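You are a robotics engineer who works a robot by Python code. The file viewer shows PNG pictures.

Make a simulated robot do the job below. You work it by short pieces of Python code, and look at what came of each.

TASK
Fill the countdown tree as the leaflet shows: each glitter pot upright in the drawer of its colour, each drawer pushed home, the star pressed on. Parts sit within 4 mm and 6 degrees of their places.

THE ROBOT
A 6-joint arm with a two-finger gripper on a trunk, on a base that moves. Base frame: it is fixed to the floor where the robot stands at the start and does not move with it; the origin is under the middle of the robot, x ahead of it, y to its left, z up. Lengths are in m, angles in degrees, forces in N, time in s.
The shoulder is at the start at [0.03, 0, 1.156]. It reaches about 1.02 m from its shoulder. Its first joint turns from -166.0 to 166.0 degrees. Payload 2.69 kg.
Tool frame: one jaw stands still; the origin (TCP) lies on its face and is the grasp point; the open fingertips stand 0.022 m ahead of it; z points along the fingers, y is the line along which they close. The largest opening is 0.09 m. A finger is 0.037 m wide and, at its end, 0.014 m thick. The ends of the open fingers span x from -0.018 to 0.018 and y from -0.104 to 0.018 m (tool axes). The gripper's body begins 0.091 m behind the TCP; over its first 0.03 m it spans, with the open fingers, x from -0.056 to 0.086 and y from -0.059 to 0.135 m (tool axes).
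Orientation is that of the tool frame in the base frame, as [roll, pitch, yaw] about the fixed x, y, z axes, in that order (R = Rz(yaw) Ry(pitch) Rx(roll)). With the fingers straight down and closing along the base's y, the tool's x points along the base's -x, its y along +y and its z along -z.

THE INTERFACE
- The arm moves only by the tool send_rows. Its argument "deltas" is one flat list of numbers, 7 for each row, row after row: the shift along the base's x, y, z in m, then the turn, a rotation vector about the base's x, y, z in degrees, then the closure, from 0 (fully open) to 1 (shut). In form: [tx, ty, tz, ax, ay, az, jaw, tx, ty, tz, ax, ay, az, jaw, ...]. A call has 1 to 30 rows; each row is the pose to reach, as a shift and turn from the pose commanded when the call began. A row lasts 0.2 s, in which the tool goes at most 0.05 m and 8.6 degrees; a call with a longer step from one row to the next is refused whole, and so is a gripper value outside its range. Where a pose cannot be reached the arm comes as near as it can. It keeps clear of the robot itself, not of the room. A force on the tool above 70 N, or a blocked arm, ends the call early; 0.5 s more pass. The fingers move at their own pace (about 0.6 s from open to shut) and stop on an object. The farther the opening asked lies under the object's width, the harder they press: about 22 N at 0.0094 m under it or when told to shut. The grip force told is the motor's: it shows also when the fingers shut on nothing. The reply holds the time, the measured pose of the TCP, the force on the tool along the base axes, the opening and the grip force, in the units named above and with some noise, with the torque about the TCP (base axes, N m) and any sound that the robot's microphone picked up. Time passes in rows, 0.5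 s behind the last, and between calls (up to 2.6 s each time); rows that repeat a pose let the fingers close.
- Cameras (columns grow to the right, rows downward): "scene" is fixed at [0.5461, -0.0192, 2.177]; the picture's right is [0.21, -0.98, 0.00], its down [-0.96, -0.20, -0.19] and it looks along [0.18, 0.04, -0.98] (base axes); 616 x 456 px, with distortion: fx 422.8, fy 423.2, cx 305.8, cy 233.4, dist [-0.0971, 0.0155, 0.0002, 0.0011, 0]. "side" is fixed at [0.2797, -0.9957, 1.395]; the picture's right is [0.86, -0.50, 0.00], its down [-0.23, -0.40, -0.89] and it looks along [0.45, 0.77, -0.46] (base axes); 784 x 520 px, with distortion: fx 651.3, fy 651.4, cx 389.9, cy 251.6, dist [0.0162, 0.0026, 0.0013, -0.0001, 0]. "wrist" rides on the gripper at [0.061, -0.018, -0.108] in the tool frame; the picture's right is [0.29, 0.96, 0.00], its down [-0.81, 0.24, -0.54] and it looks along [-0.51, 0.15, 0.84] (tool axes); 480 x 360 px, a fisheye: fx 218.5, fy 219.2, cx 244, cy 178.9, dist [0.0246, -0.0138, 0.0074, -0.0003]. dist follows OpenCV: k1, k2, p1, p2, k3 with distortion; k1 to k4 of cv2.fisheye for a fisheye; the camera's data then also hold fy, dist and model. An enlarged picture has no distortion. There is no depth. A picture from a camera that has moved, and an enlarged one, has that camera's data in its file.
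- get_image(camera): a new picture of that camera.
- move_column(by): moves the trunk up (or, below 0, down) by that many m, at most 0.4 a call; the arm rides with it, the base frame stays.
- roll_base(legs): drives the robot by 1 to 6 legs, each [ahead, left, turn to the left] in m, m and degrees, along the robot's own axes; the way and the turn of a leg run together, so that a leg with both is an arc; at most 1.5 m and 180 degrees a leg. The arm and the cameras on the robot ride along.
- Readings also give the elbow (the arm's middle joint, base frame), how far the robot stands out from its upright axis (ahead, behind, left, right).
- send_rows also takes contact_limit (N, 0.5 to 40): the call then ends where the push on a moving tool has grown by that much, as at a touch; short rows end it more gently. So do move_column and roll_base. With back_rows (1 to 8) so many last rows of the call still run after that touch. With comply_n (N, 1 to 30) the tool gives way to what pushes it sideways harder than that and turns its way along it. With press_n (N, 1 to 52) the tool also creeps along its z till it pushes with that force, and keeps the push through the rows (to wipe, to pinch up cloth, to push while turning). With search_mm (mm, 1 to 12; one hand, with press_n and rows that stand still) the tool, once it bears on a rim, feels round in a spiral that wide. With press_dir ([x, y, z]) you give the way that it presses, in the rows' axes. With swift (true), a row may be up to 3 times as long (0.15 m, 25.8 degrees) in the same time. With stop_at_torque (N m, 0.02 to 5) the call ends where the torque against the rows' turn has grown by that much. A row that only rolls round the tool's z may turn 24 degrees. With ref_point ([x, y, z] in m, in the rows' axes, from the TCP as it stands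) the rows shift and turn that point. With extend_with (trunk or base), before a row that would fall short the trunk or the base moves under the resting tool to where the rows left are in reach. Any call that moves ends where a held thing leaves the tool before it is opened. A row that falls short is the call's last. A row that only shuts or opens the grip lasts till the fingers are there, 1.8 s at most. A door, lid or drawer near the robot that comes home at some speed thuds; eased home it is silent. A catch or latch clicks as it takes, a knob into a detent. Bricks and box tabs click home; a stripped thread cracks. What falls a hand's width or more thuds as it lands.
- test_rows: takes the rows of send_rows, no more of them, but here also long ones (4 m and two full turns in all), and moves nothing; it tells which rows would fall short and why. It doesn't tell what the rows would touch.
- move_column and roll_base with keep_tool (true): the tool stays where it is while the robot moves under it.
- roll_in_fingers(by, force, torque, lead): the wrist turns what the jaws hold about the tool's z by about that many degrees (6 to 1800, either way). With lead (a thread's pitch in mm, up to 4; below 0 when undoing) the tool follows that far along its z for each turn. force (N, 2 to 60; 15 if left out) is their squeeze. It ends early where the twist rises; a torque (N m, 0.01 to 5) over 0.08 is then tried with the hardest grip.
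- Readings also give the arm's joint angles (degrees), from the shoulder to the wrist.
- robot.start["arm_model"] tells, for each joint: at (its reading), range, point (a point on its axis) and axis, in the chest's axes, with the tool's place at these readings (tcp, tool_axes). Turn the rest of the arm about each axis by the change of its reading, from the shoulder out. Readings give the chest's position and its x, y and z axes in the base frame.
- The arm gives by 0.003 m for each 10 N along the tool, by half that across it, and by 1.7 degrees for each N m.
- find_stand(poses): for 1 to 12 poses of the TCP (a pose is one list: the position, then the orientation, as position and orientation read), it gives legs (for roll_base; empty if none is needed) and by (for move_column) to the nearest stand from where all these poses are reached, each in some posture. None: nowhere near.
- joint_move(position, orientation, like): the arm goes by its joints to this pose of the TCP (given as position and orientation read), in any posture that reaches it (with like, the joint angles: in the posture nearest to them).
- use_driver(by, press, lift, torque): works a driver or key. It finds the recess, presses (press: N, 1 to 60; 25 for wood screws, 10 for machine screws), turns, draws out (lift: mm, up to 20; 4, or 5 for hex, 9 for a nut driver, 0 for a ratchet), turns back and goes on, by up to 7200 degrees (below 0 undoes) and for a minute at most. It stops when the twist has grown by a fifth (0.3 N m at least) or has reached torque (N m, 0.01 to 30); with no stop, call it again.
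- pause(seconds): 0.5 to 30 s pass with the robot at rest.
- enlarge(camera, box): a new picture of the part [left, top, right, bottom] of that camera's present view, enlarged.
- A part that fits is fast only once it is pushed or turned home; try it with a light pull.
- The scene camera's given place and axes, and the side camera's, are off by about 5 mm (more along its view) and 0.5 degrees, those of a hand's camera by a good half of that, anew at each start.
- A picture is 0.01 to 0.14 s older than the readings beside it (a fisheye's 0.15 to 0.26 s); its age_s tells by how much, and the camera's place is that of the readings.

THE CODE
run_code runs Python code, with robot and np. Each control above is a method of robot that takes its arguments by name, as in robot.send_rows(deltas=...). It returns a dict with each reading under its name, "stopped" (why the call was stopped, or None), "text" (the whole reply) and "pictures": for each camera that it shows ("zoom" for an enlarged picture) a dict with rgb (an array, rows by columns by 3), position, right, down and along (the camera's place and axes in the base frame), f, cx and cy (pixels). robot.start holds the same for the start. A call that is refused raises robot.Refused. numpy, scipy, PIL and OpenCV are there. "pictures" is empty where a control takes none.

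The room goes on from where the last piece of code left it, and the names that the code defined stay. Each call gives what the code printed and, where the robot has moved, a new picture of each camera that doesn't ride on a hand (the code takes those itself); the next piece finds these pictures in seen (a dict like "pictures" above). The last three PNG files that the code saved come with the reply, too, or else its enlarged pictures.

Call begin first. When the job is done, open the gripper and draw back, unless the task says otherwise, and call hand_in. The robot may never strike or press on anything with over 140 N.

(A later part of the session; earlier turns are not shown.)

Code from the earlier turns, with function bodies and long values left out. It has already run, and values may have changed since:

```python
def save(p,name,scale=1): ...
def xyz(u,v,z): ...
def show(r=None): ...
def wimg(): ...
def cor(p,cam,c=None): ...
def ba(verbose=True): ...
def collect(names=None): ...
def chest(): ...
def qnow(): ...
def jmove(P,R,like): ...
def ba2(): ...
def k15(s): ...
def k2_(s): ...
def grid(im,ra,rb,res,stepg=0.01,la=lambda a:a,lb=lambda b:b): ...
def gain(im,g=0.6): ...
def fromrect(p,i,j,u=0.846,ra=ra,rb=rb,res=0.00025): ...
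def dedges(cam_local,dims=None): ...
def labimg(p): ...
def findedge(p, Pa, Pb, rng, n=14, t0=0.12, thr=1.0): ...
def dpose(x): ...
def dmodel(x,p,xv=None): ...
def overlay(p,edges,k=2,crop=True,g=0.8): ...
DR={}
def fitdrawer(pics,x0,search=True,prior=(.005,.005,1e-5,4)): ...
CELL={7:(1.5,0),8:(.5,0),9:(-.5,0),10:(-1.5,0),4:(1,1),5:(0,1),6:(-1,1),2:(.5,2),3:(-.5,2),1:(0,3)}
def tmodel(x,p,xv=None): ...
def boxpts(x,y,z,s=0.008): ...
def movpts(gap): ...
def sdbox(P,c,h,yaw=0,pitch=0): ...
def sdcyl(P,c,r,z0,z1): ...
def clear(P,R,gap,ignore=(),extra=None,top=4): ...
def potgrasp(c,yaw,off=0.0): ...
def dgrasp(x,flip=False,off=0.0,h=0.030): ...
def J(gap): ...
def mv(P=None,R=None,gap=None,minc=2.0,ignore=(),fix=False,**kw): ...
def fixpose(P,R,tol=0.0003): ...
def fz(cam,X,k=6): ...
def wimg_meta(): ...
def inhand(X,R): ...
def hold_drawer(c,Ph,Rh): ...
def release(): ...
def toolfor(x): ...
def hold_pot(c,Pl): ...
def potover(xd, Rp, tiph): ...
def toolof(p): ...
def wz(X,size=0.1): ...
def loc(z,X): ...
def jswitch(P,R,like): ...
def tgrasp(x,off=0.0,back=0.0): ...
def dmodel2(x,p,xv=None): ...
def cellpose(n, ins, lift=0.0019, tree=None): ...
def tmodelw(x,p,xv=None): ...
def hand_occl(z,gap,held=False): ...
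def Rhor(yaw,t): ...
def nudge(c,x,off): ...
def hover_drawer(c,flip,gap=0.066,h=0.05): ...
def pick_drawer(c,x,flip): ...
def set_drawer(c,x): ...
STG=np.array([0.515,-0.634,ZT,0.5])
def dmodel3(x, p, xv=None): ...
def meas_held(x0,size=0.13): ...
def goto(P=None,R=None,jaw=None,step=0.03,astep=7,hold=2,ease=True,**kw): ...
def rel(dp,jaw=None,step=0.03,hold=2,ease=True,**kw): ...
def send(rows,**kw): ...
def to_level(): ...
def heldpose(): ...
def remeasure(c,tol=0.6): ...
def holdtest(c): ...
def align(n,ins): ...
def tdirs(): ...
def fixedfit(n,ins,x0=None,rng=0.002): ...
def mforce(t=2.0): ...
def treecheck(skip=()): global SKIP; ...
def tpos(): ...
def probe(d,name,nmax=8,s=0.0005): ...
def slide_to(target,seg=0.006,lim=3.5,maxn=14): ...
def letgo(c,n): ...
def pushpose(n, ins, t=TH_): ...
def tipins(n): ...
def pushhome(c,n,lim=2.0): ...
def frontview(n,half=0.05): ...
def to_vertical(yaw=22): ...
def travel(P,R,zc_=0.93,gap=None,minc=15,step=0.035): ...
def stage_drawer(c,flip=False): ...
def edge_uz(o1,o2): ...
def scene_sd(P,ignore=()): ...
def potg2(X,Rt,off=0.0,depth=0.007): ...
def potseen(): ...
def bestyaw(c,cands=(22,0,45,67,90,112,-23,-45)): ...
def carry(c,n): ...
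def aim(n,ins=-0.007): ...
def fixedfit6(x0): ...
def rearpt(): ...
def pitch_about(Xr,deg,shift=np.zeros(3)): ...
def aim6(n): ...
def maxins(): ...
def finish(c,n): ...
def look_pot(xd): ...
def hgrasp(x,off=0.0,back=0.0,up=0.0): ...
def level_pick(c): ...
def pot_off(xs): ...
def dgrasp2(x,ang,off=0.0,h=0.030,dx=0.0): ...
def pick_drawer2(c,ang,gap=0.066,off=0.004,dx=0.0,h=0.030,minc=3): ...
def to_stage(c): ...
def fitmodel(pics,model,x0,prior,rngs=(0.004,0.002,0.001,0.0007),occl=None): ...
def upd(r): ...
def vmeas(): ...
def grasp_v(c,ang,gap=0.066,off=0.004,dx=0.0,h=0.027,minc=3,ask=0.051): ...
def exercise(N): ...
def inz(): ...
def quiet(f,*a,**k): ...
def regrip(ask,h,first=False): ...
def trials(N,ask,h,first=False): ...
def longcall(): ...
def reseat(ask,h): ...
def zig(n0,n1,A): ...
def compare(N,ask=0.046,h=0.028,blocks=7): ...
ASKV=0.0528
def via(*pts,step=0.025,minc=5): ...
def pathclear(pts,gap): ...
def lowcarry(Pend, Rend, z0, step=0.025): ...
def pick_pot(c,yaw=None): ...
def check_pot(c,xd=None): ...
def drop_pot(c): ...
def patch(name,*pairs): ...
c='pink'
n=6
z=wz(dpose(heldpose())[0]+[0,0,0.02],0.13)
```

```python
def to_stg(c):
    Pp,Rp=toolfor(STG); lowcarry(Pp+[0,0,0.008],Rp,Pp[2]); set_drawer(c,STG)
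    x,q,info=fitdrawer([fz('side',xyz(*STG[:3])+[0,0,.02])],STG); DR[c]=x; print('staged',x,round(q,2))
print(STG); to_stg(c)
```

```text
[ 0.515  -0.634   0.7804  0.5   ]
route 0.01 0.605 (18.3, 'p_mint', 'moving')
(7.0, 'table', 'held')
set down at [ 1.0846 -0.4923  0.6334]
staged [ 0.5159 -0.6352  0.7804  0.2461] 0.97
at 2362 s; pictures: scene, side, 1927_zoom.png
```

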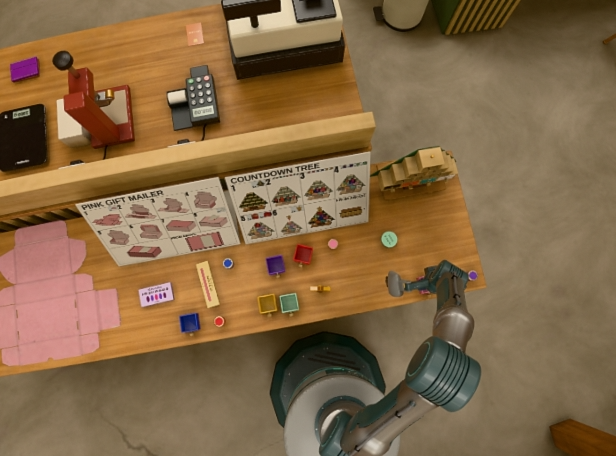

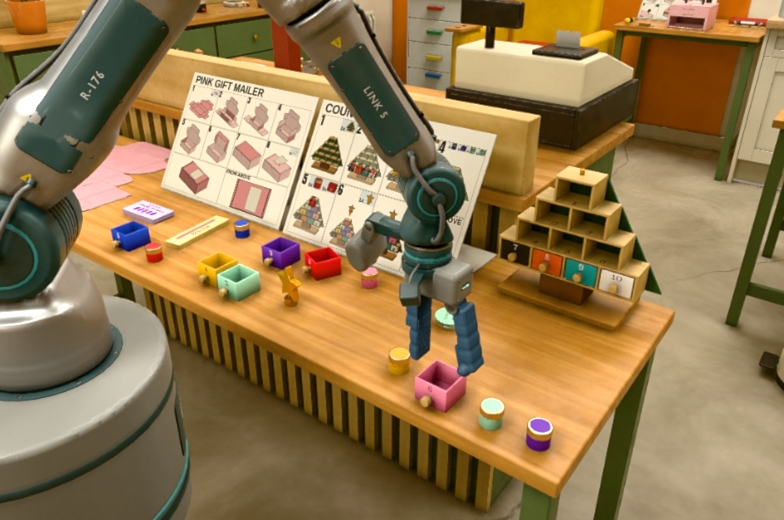

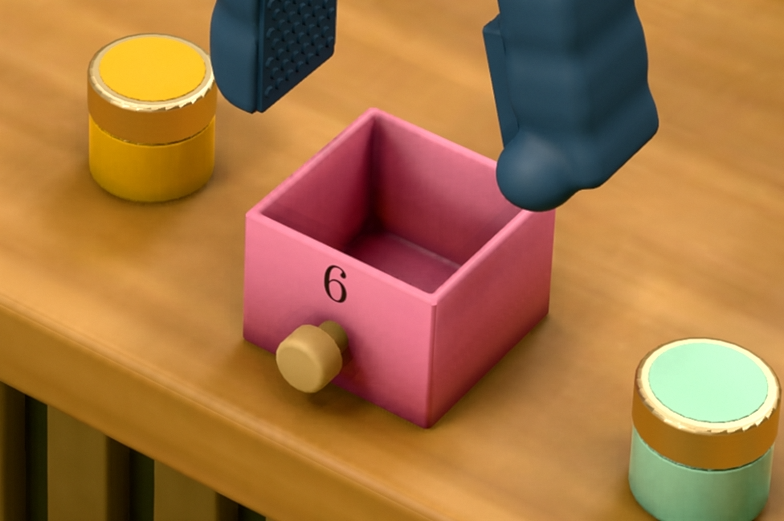

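```python
pick_pot(c); x,off=drop_pot(c); print(x,off)
```

```text
yaw 22 [(27.6, 'd_red', 'fixed'), (39.9, 'leafCD', 'moving')]
seen [ 0.0291 -0.2966  0.    ] 0.01341030448169272 8.569672591427831e-05
gripped [  0.15 -15.17   6.58] 13.5 0.0311 5.5
pot in hand [  0.18 -15.16   6.58] 13.51 0.09 0.0311
route 0.01 None (6.2, 'p_yellow', 'held')
drawer [ 0.5151 -0.635   0.7804  0.1989] 0.43 63 pot [ 0.0002 -0.0152  0.0066] off [0.0014 0.0002]
tip above rim 0.3 True
drawer [ 0.516  -0.6356  0.7804  0.2204] 0.68 62 pot [ 0.0002 -0.0152  0.0066] off [0.0004 0.0002]
drawer [ 0.5151 -0.6339  0.7793  0.0257] 0.85 POT OFF (depth,left) [0.361 0.387] r 13.41 0.1
drawer [ 0.5161 -0.6355  0.7804  0.1735] 1.0
[ 0.5151 -0.6339  0.7793  0.0257] [0.0004 0.0004 0.034 ]
at 2392 s; pictures: scene, side, a.png
```

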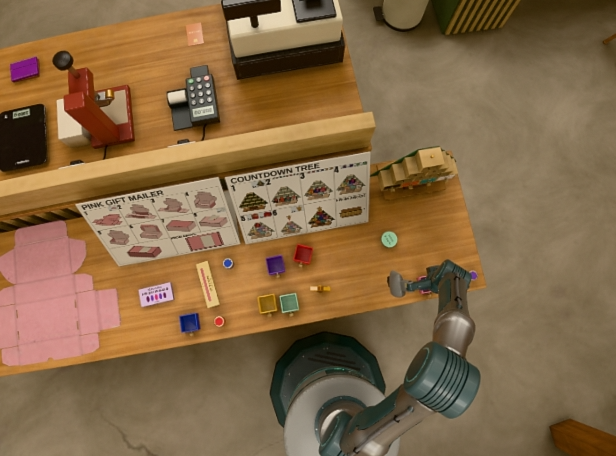

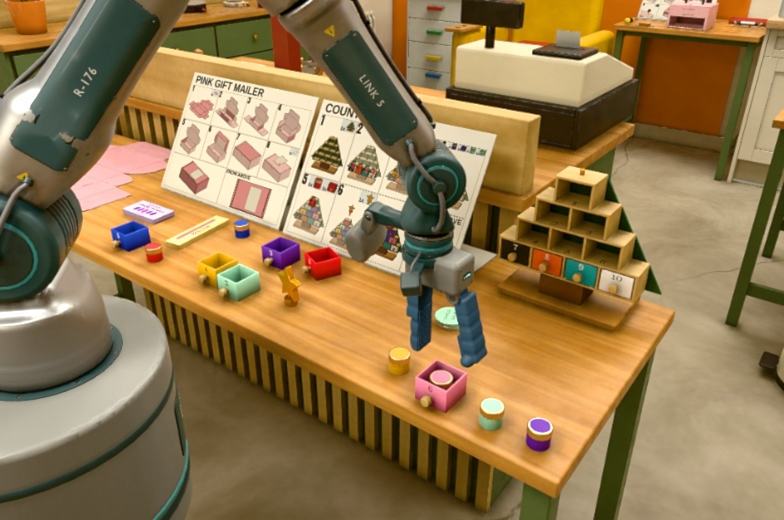

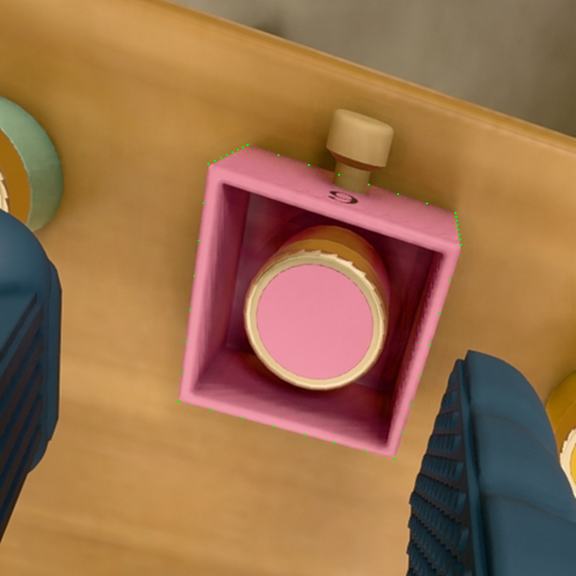

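```python
print(CELL); to_level(); z1,x1=level_pick(c); z2=holdtest(c); z3=carry(c,n); xs,rb_=aim6(n); z1=remeasure(c); FB=mforce(2.0); pot_off(xs); print(xs,rb_,maxins(),tpos(),FB)
save(overlay(z1,dmodel3(heldpose(),z1),crop=False),'a.png',0.6)
```

```text
{7: (1.5, 0), 8: (0.5, 0), 9: (-0.5, 0), 10: (-1.5, 0), 4: (1, 1), 5: (0, 1), 6: (-1, 1), 2: (0.5, 2), 3: (-0.5, 2), 1: (0, 3)}
(48.7, 'd_pink', 'fixed')
(101.7, 'd_pink', 'fixed')
(105.0, 'd_pink', 'moving')
seen [-0.0007  0.0006 -0.0011 -0.3083] 0.79 97
 before grip [ 0.1 -0.7 -2.2] 0.98
 before grip [ 0.3 -0.2  0.7] 0.98
held [ 0.5161 -0.6365  0.7837  0.0879 -0.1458 -0.1128] 0.98 62 gap 0.0533 in hand [-25.41 -26.44  28.95] [-0.02 -0.64  0.3 ]
held [ 0.5172 -0.6366  0.7844  0.0814 -0.2444 -0.2246] 0.97 63 gap 0.0533 in hand [-25.41 -26.45  28.97] [-0.01 -0.64  0.27]
held [ 0.5166 -0.6382  0.8569  0.6116 -0.5949 -0.3712] 1.0 61 gap 0.0533 in hand [-25.32 -26.38  28.76] [-0.08 -0.63  0.37]
(28.4, 'k_teal', 'held')
(7.0, 'tree1', 'held')
held [ 0.8121 -0.7274  0.8859  0.6951 -0.0485  0.2158] 1.0 61 gap 0.0533 in hand [-25.24 -26.36  28.55] [-0.06 -0.68  0.38]
fixed cams [ 0.8116 -0.727   0.8864  0.8874  0.1017  0.3095] 0.9 rear bottom edge (in,left,up) [-6.55  0.32  1.47]
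held [ 0.8121 -0.7274  0.8859  0.6903 -0.0457  0.2086] 1.0 61 gap 0.0533 in hand [-25.23 -26.36  28.53] [-0.07 -0.68  0.37]
pot offset [('scene', array([0.5, 0.7]), np.float64(13.5), np.float64(0.09)), ('side', array([2.6, 1.5]), np.float64(13.5), np.float64(0.13))]
[ 0.8116 -0.727   0.8864  0.8874  0.1017  0.3095] [-0.0066  0.0003  0.0015] 0.03140041318249609 [-5.53 -1.57  1.77  0.08  0.    0.25] [-0.13  0.13 -0.64]
at 2429 s; pictures: scene, side, b.png, a.png
```

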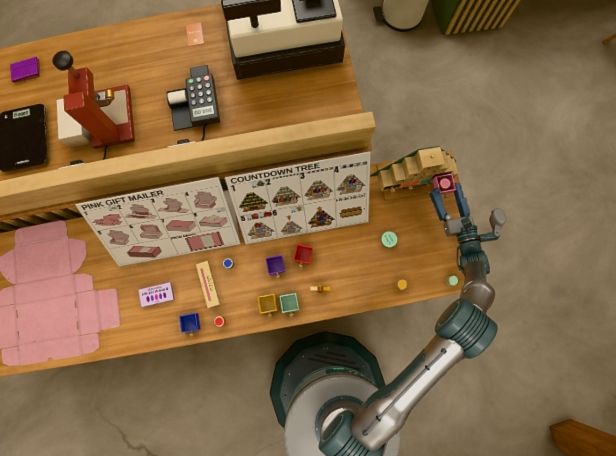

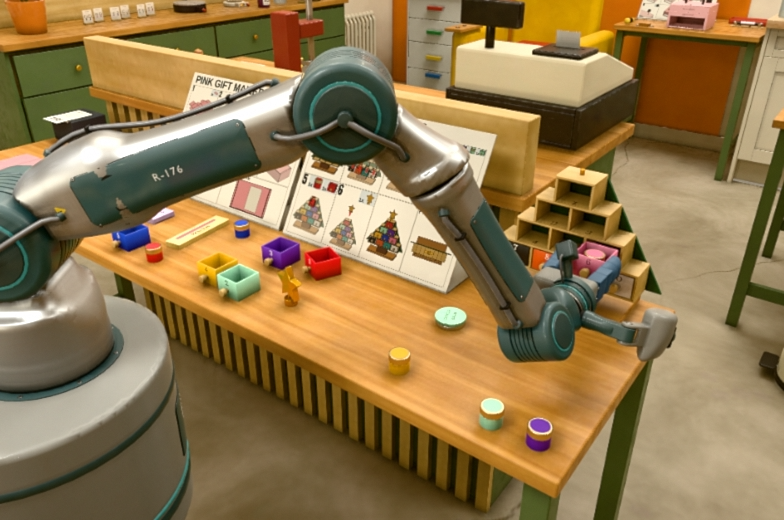

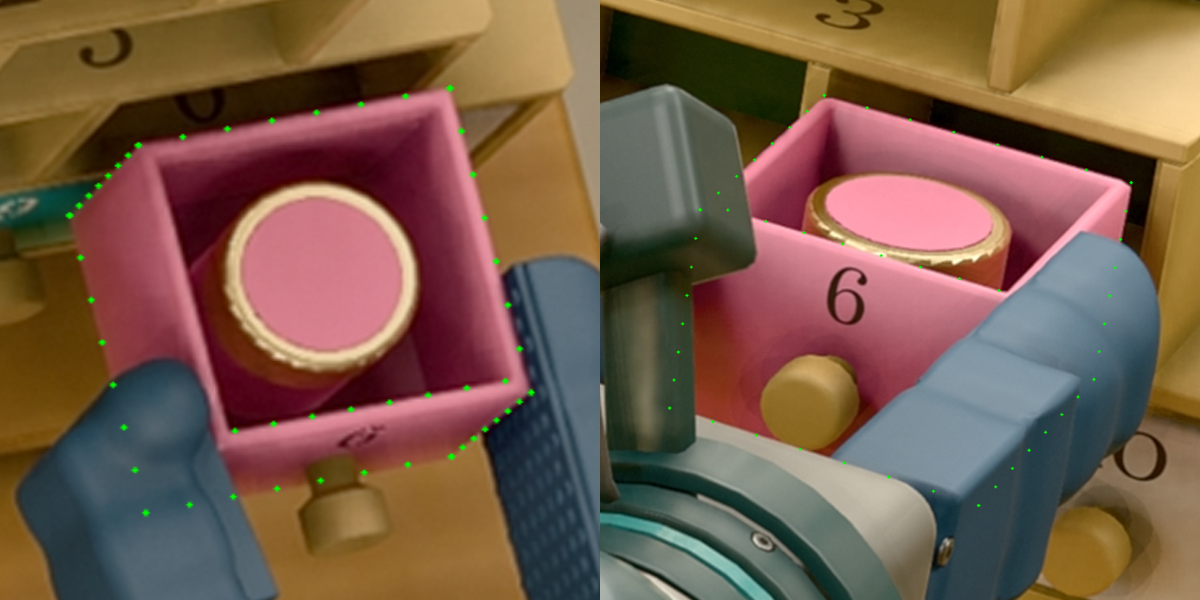

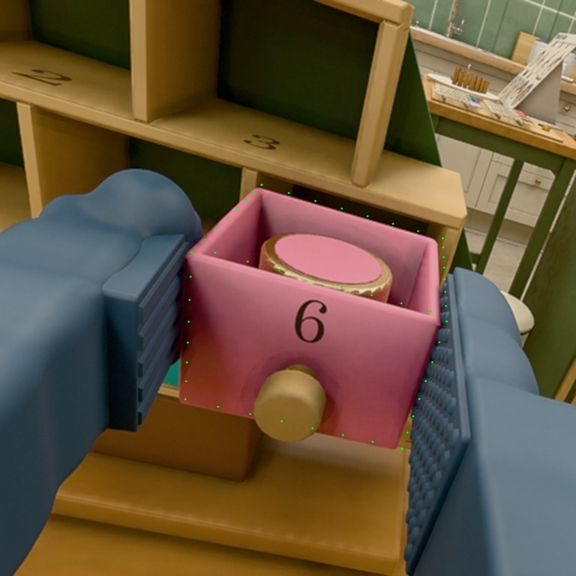

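```python
slide_to(maxins()-0.0035); show(); z=wz(dpose(heldpose())[0]+[0,0,0.02],0.13); save(z,'a.png',1); save(fz('side',dpose(heldpose())[0]+[0,0,0.02],5),'b.png',0.7)
```

```text
[-0.48 -0.77  1.67 -0.02  0.    0.25] [ 0.13 -0.36  0.12] 0.0533 
[ 6.03 -0.92  0.79 -0.21 -0.09  0.2 ] [ 0.1  -0.59 -0.02] 0.0533 
[11.73 -0.93  0.71 -0.02 -0.1   0.24] [ 0.01 -0.14  0.53] 0.0533 
[17.67 -1.83  2.07  0.18  0.    0.25] [-0.1  -0.4   0.36] 0.0533 
[23.24 -0.15  0.71  0.08 -0.1   0.24] [ 0.19 -0.13  0.85] 0.0533 
[29.32 -1.15  2.01  0.08 -0.1   0.24] [ 0.22 -0.14  0.5 ] 0.0533 
uvz [ 0.8202 -0.7546  0.9132] ori [-173.3, -87.4, 15.5] F [0.5, 0.7, 0.0] gap 0.0533 grip 5.4 q [26.4, 65.7, 0.0, 78.3, 124.5, 64.8, 29.1] stop None []
at 2446 s; pictures: scene, side, a.png, b.png
```

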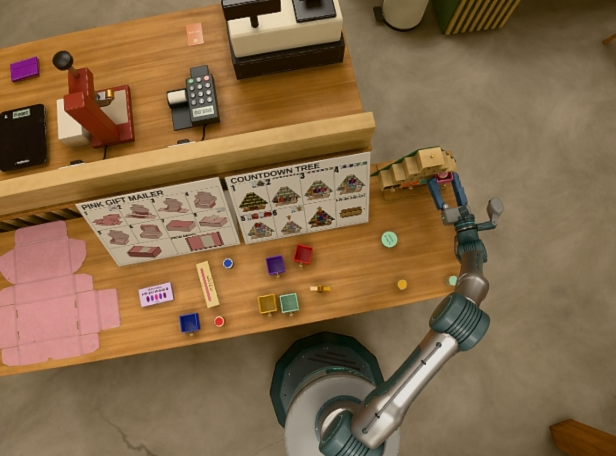

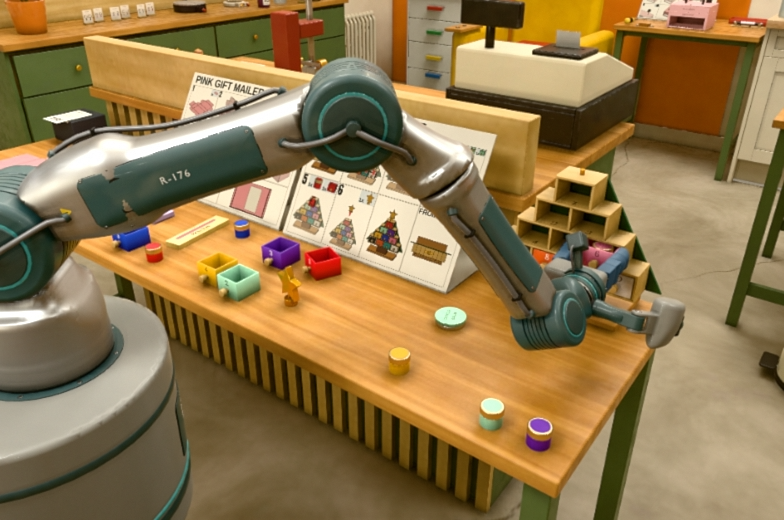

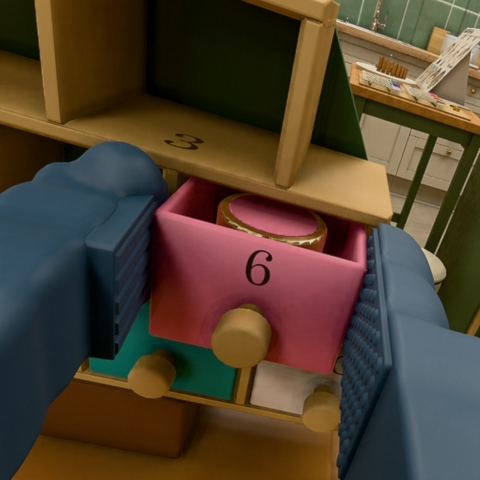

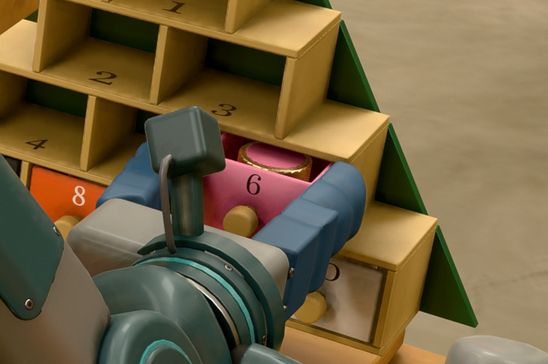

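```python
finish(c,n)
```

```text
fixed cams: drawer vs plan [-1.2456 -0.4673 -1.6692 -0.4346] 0.66
ins 28.1
first push to 50.6 [ 0.18 -0.28  0.7 ] None
second push to 54.3 [0.07 0.1  0.75] stopped in row 19: the force on the tool changed by as much as was asked; the commanded pose now lies on the row's line, as far along as the tool got
tree moved by [ 0.2675  0.099  -0.2045 -0.2342] 0.5
at 2466 s; pictures: scene, side, a.png, b.png
```

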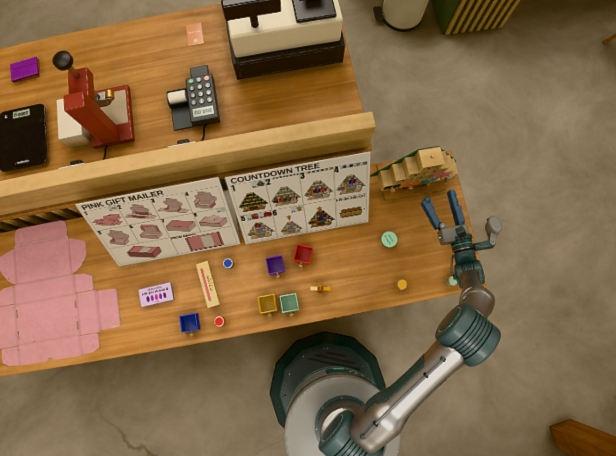

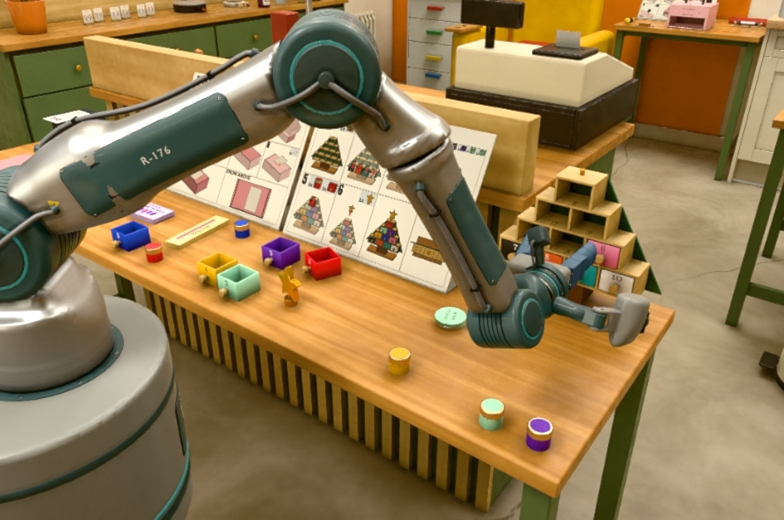

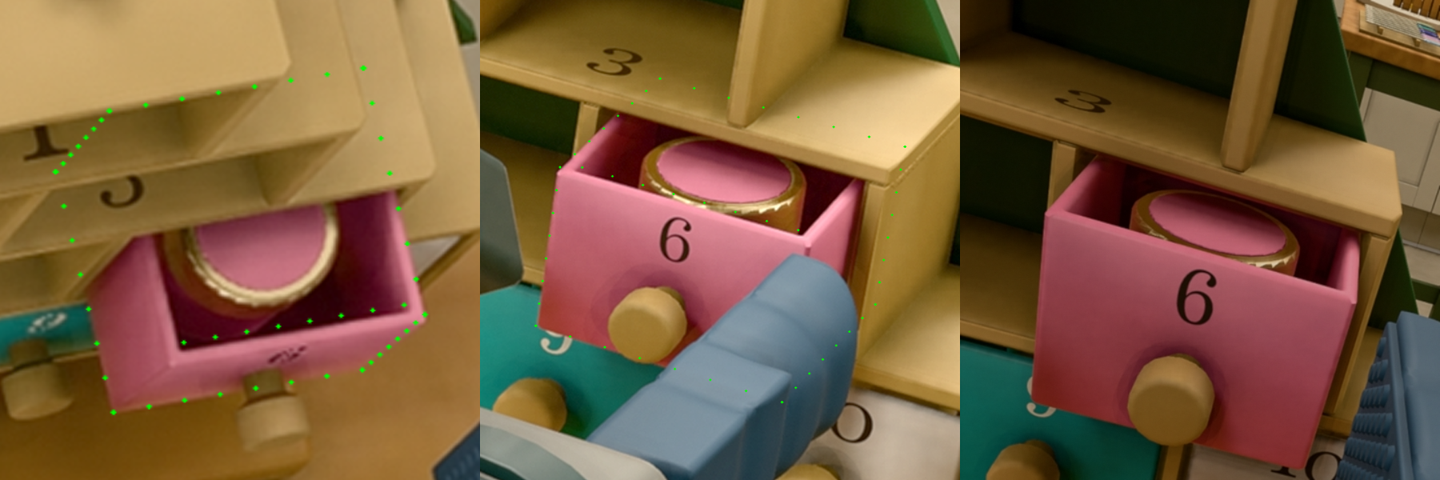

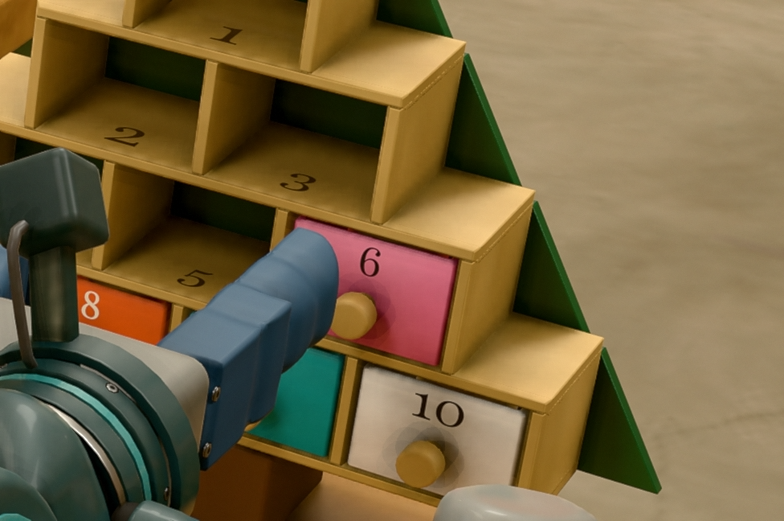

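```python
c='blue'; n=5
to_vertical(); print(DR[c])
for ang in (0,180):
    Pg,Rg=dgrasp2(DR[c],ang,0.004,0.028,0); print(ang,clear(Pg,Rg,0.066,ignore=('d_'+c,'k_'+c)))
```

```text
(60.7, 'k_pink', 'fixed')
(108.1, 'tree2', 'fixed')
(117.3, 'p_yellow', 'moving')
[0.5271 0.1505 0.7804 0.927 ]
0 [(6.0, 'table', 'fixed'), (9.0, 'files', 'moving'), (22.2, 'p_red', 'moving'), (58.6, 'nails', 'fixed')]
180 [(6.0, 'table', 'fixed'), (11.6, 'files', 'fixed'), (30.1, 'p_red', 'fixed'), (53.7, 'nails', 'moving')]
at 2473 s; pictures: scene, side
```

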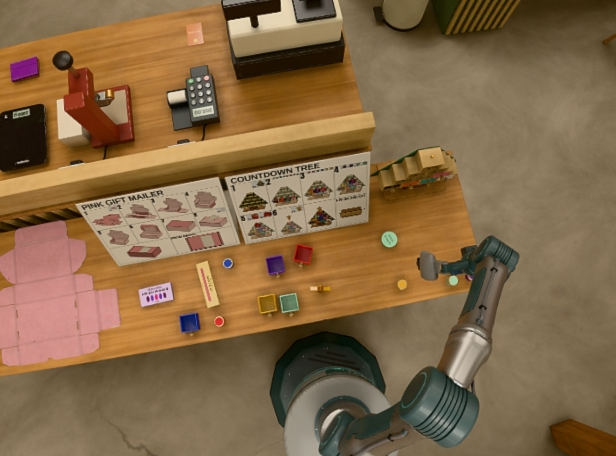

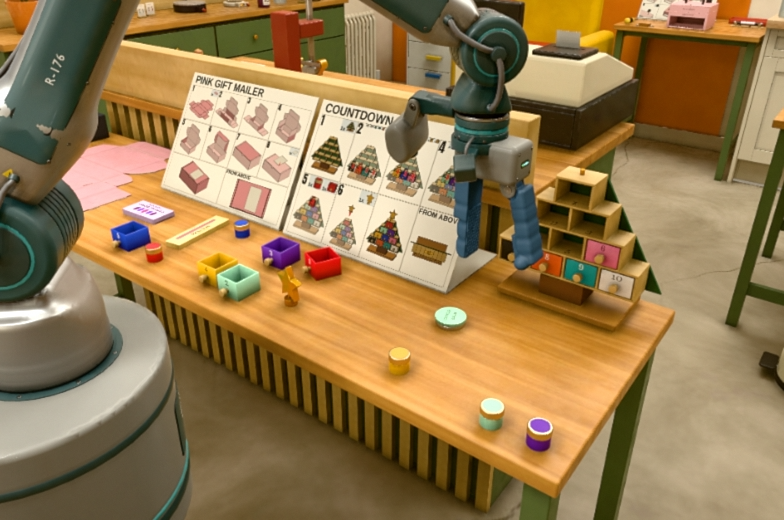

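```python
grasp_v(c,0,ask=ASKV,h=0.028)
rel([0,0,0.005],step=0.003); show(); z=wz(dpose(heldpose())[0]+[0,0,0.02],0.13); save(overlay(z,dmodel(heldpose()[:4],z),crop=False),'a.png',0.6)
```

```text
(37.1, 'star', 'fixed')
seen [-0.0001 -0.0006 -0.     -0.2068] 0.85 82
(6.0, 'table', 'fixed')
grip 0.055 5.9 in hand [ -0.6111 -26.0246  27.3115] [-179.7568   -0.0824  179.9426] 0.96
uvz [0.5246 0.177  0.8125] ori [-179.9, -0.1, -157.1] F [-0.9, 0.6, -0.4] gap 0.055 grip 5.5 q [-72.4, 47.0, 0.0, 95.0, -0.1, 37.8, 50.0] stop None []
at 2491 s; pictures: scene, side, a.png
```

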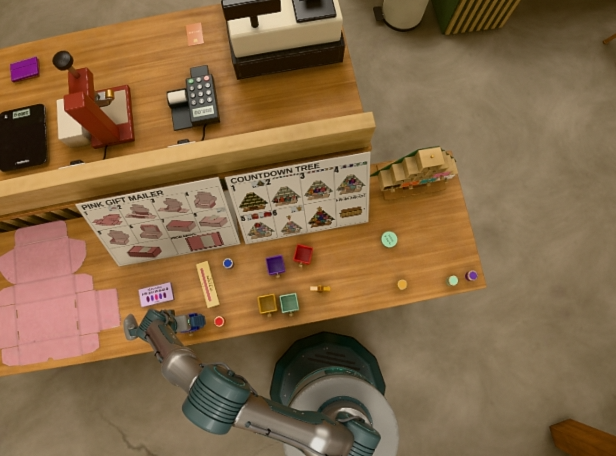

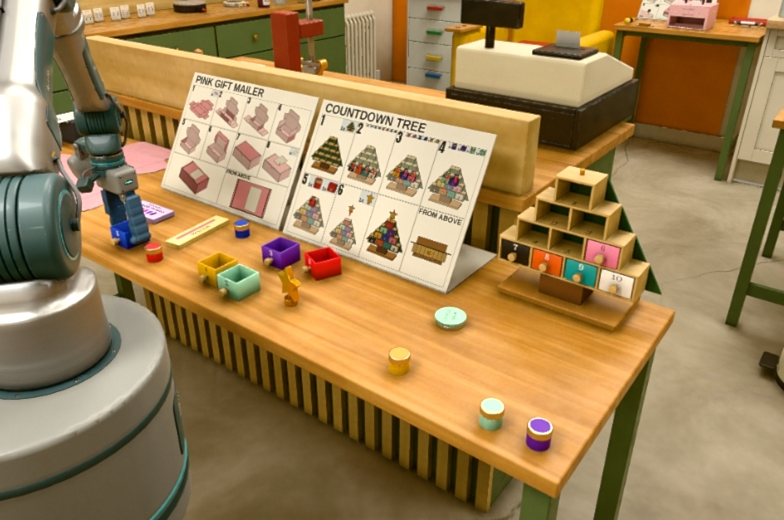

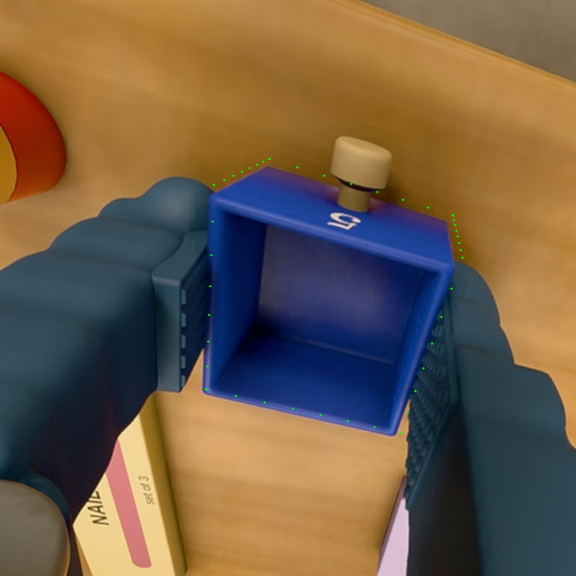

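```python
to_stg(c)
```

```text
route 0.046 0.635 (8.3, 'd_purple', 'held')
(7.0, 'table', 'held')
set down at [0.0802 1.3001 0.1001]
staged [ 0.5153 -0.6337  0.7804  0.7563] 0.99
at 2516 s; pictures: scene, side, 2048_zoom.png
```

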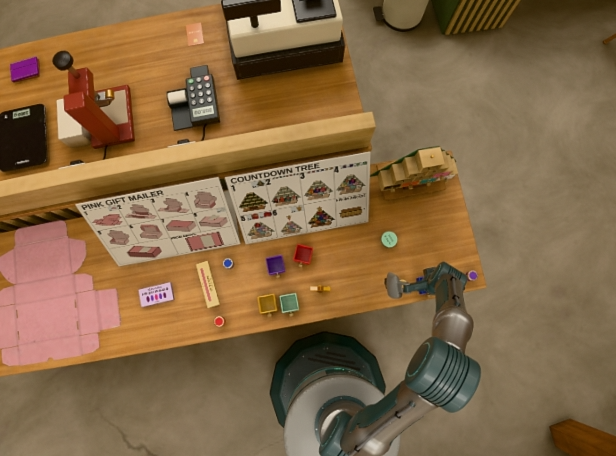

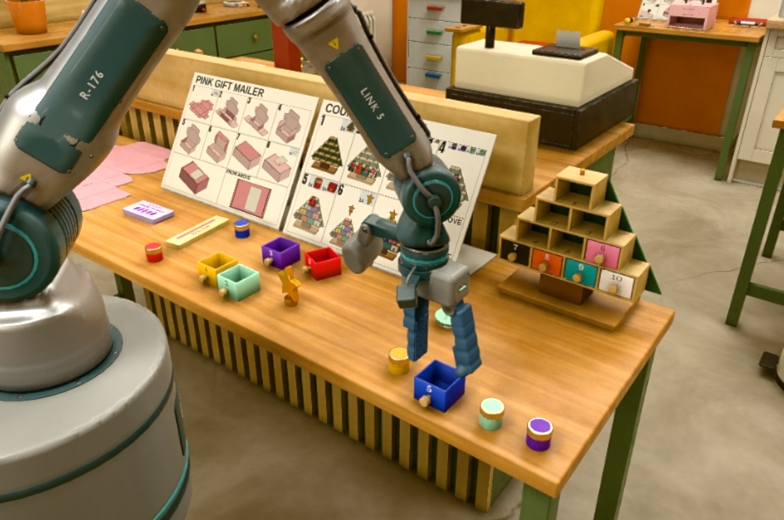

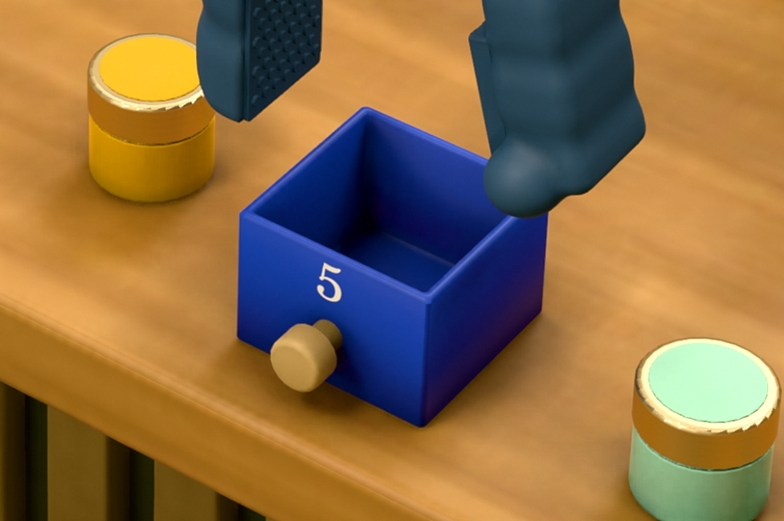

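```python
pick_pot(c); x,off=drop_pot(c); print(x,off)
```

```text
yaw 22 [(21.1, 'files', 'fixed'), (43.7, 'leafM', 'moving')]
seen [0.4004 0.2891 0.    ] 0.013413442673065186 8.186671771820926e-05
gripped [  1.15 -15.13   7.06] 13.54 0.0318 5.0
pot in hand [  1.13 -15.15   7.06] 13.53 0.06 0.0313
route 0.046 None (8.4, 'd_blue', 'held')
drawer [ 0.5156 -0.6328  0.7804  0.6924] 0.72 61 pot [ 0.001  -0.0152  0.0071] off [0.0009 0.0012]
tip above rim -0.9 True
drawer [ 0.5157 -0.6332  0.7804  0.7277] 0.73 63 pot [ 0.0011 -0.0152  0.0071] off [-0.0001  0.0011]
drawer [ 0.5158 -0.6326  0.7808  0.8548] 0.89 POT OFF (depth,left) [-0.3996  1.3822] r 13.41 0.01
drawer [ 0.5149 -0.6337  0.7804  0.7305] 1.0
[ 0.5158 -0.6326  0.7808  0.8548] [-0.0004  0.0014  0.034 ]
at 2551 s; pictures: scene, side, a.png
```

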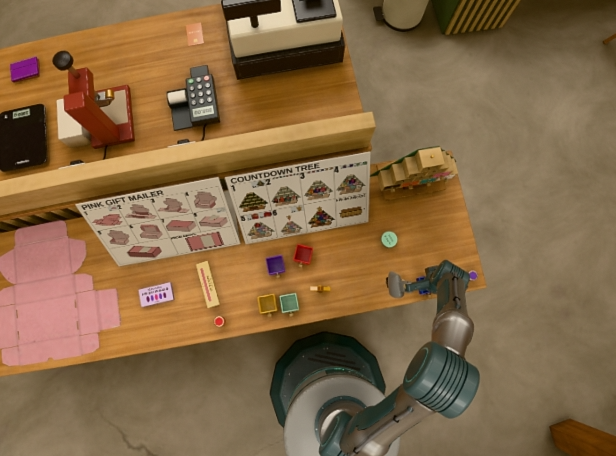

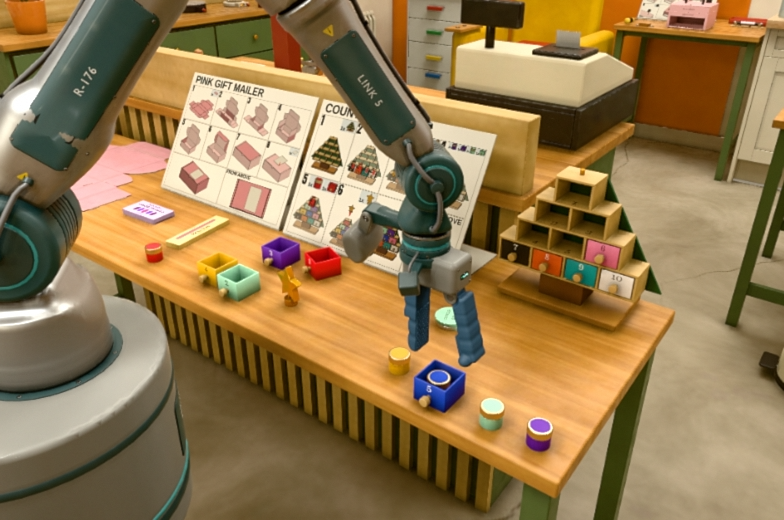

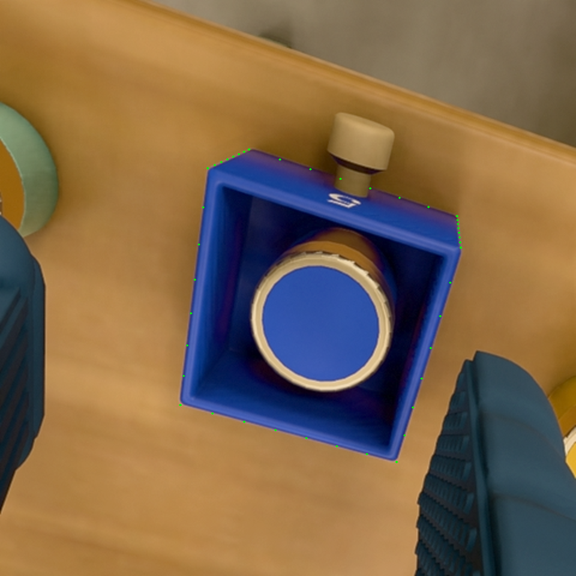

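```python
patch('drop_pot',('[0,0.0008,0]','[0,0.0002,0]'))
def bring(c,n):
    global FB,xs
    to_level(); z1,x1=level_pick(c); z2=holdtest(c); z3=carry(c,n); xs,rb_=aim6(n); z1=remeasure(c); FB=mforce(2.0); pot_off(xs); print(xs,rb_,maxins(),tpos(),FB)
    save(overlay(z1,dmodel3(heldpose(),z1),crop=False),'a.png',0.6)
bring(c,n)
```

```text
(48.8, 'd_blue', 'fixed')
(101.0, 'd_blue', 'fixed')
(105.5, 'd_blue', 'moving')
seen [-0.0008 -0.0012 -0.0009 -0.4518] 0.93 97
 before grip [ 1.7 -3.1  1.3] 0.99
 before grip [ 0.1 -0.  -0.6] 0.93
held [ 0.5152 -0.6349  0.7839  0.3314 -0.2844  0.4583] 0.97 64 gap 0.0536 in hand [-25.93 -26.32  28.51] [ 0.36 -0.53 -0.55]
held [ 0.5164 -0.6341  0.7826  0.3447 -0.2026  0.5097] 0.98 63 gap 0.0536 in hand [-25.94 -26.32  28.54] [ 0.34 -0.54 -0.6 ]
held [ 0.5159 -0.6344  0.8576  0.3592 -0.296   0.371 ] 1.0 62 gap 0.0536 in hand [-25.82 -26.22  28.45] [ 0.18 -0.63 -0.52]
(28.4, 'k_orange', 'held')
(7.0, 'tree1', 'held')
held [ 0.8091 -0.6645  0.886   0.709   0.1849 -0.2046] 1.0 61 gap 0.0536 in hand [-25.79 -26.25  28.34] [ 0.28 -0.63 -0.57]
fixed cams [ 0.8097 -0.6643  0.8861  1.1329  0.2053  0.1206] 0.9 rear bottom edge (in,left,up) [-8.    1.76  1.13]
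fixed cams [ 0.809  -0.6666  0.8864  1.1192  0.2297  0.0114] 0.87 rear bottom edge (in,left,up) [-8.66 -0.53  1.45]
fixed cams [ 0.8099 -0.6658  0.8857  1.0149  0.1965 -0.0149] 0.86 rear bottom edge (in,left,up) [-7.74  0.24  0.75]
fixed cams [ 0.8096 -0.666   0.8862  1.3454  0.2084  0.3149] 0.85 rear bottom edge (in,left,up) [-8.07  0.24  1.27]
held [ 0.8095 -0.667   0.8853  0.7011  0.1518 -0.0814] 1.0 61 gap 0.0536 in hand [-25.83 -26.25  28.32] [ 0.3  -0.61 -0.51]
pot offset [('scene', array([0. , 1.7]), np.float64(13.4), np.float64(0.08)), ('side', array([1.4, 2.6]), np.float64(13.4), np.float64(0.14))]
[ 0.8096 -0.666   0.8862  1.3454  0.2084  0.3149] [-0.0081  0.0002  0.0013] 0.030445098781857083 [-8.51 -1.54 -0.06  0.42  0.17 -0.04] [ 0.01 -0.   -0.32]
at 2589 s; pictures: scene, side, b.png, a.png
```

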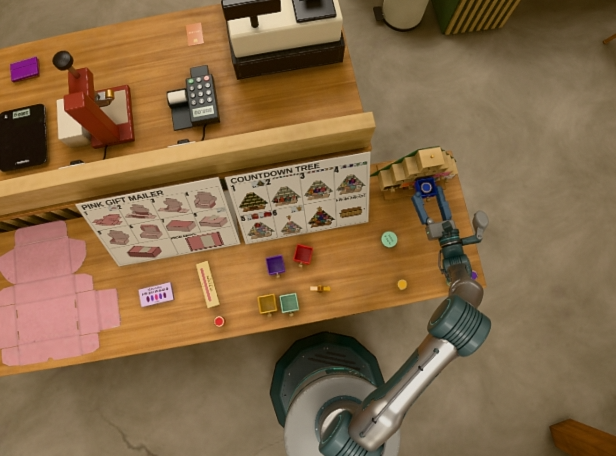

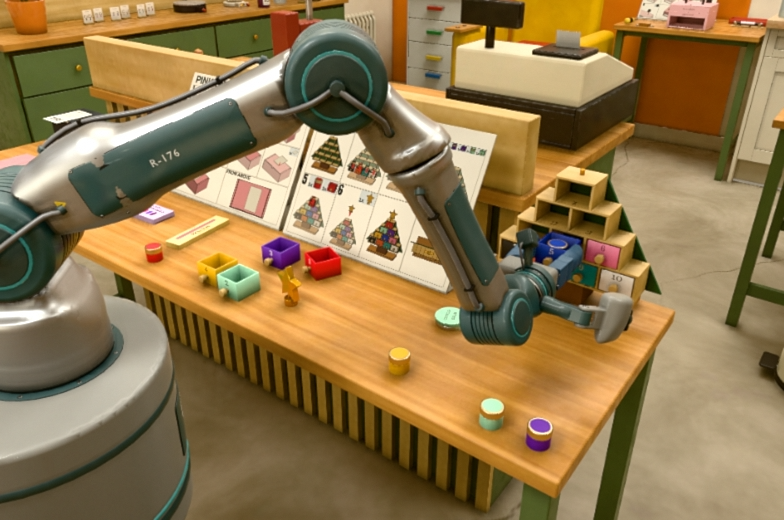

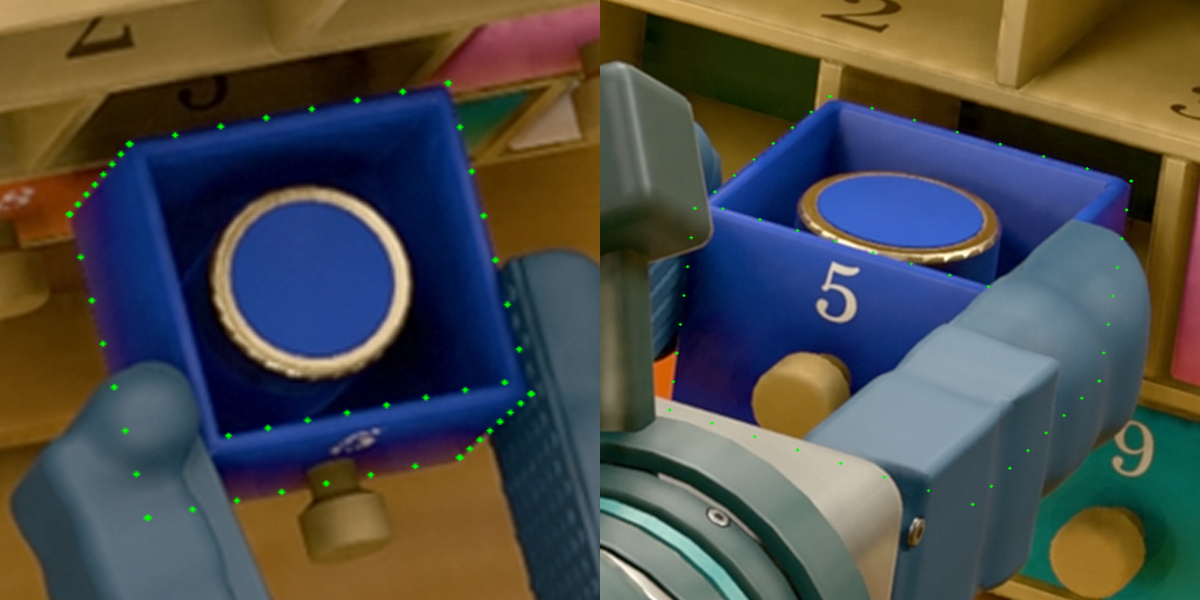

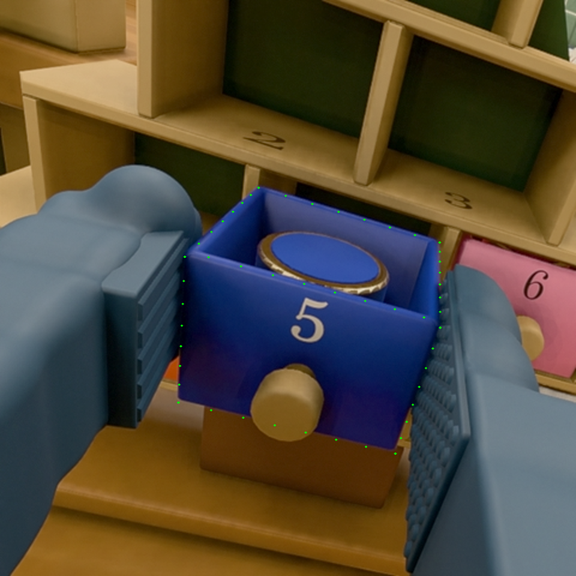

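```python
def slide():
    slide_to(maxins()-0.0035); show(); z=wz(dpose(heldpose())[0]+[0,0,0.02],0.13); save(z,'a.png',1); save(fz('side',dpose(heldpose())[0]+[0,0,0.02],5),'b.png',0.7)
slide()
```

```text
[-1.71 -1.38  1.84  0.22  0.17 -0.05] [-0.13  0.12 -0.32] 0.0536 
[ 3.27 -1.38  2.54  0.22  0.17 -0.05] [ 0.23  0.29 -0.06] 0.0536 
[ 9.24 -2.8   3.13  0.12  0.17 -0.05] [ 0.13  0.11 -0.38] 0.0536 
[15.86 -1.28  1.04  0.22  0.17 -0.04] [-0.15  0.66 -0.01] 0.0536 
[20.18 -2.91  0.98  0.12  0.27 -0.06] [ 0.13  0.05 -0.17] 0.0536 
[26.87 -1.76  1.74  0.12  0.17 -0.05] [ 0.13 -0.02 -0.01] 0.0536 
uvz [ 0.818  -0.6939  0.9139] ori [172.9, -87.2, 30.2] F [0.3, 0.1, 0.5] gap 0.0536 grip 5.1 q [22.8, 61.6, 0.0, 88.7, 129.3, 67.3, 22.0] stop None []
at 2606 s; pictures: scene, side, a.png, b.png
```

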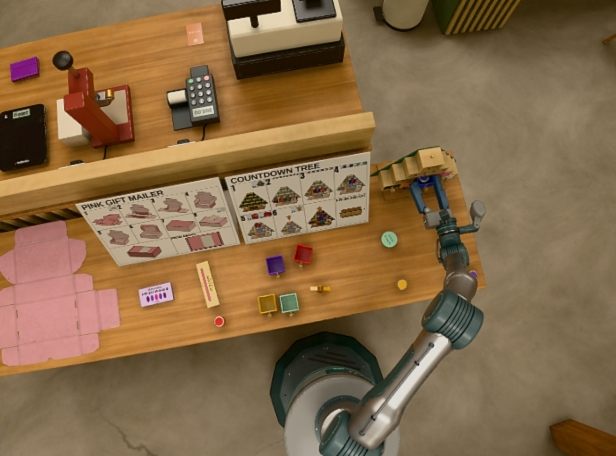

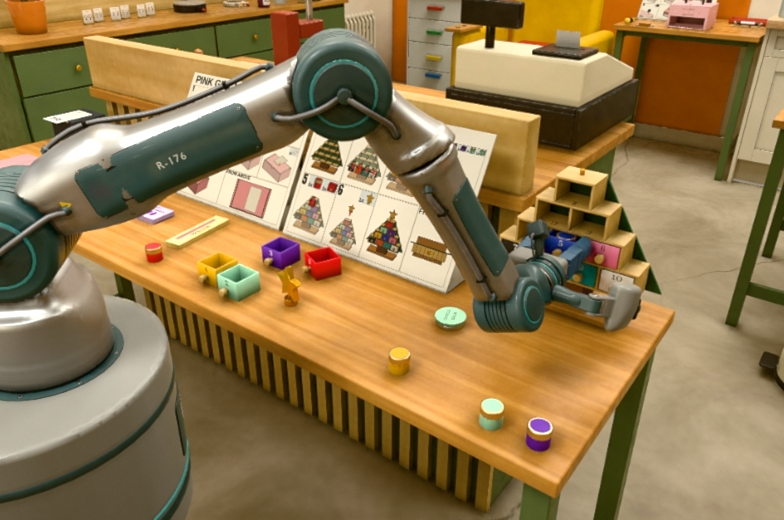

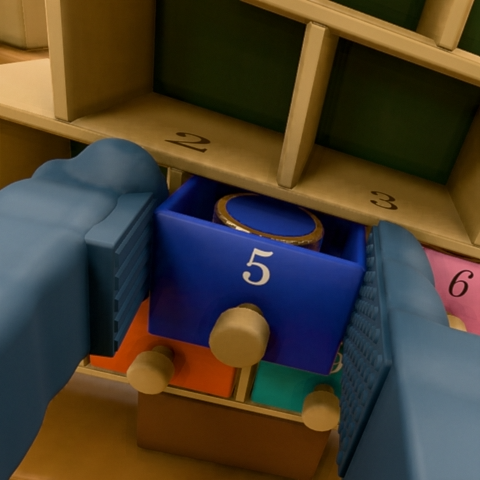

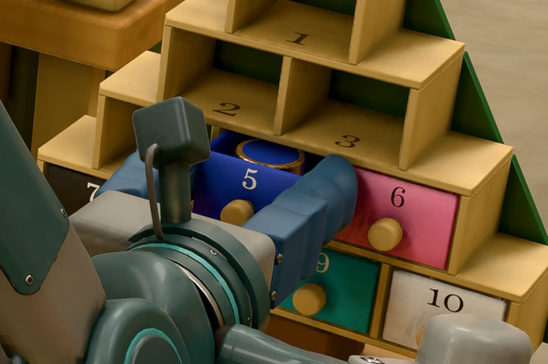

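```python
finish(c,n)
```

```text
fixed cams: drawer vs plan [ 0.3318 -0.2966 -1.261   0.0017] 0.62
ins 27.2
first push to 51.3 [-0.16 -0.23  0.58] None
second push to 53.4 [0.07 0.03 0.38] stopped in row 17: the force on the tool changed by as much as was asked; the commanded pose now lies on the row's line, as far along as the tool got
tree moved by [ 0.1107 -0.0391  1.7345 -0.1225] 0.63
at 2625 s; pictures: scene, side, a.png, b.png
```

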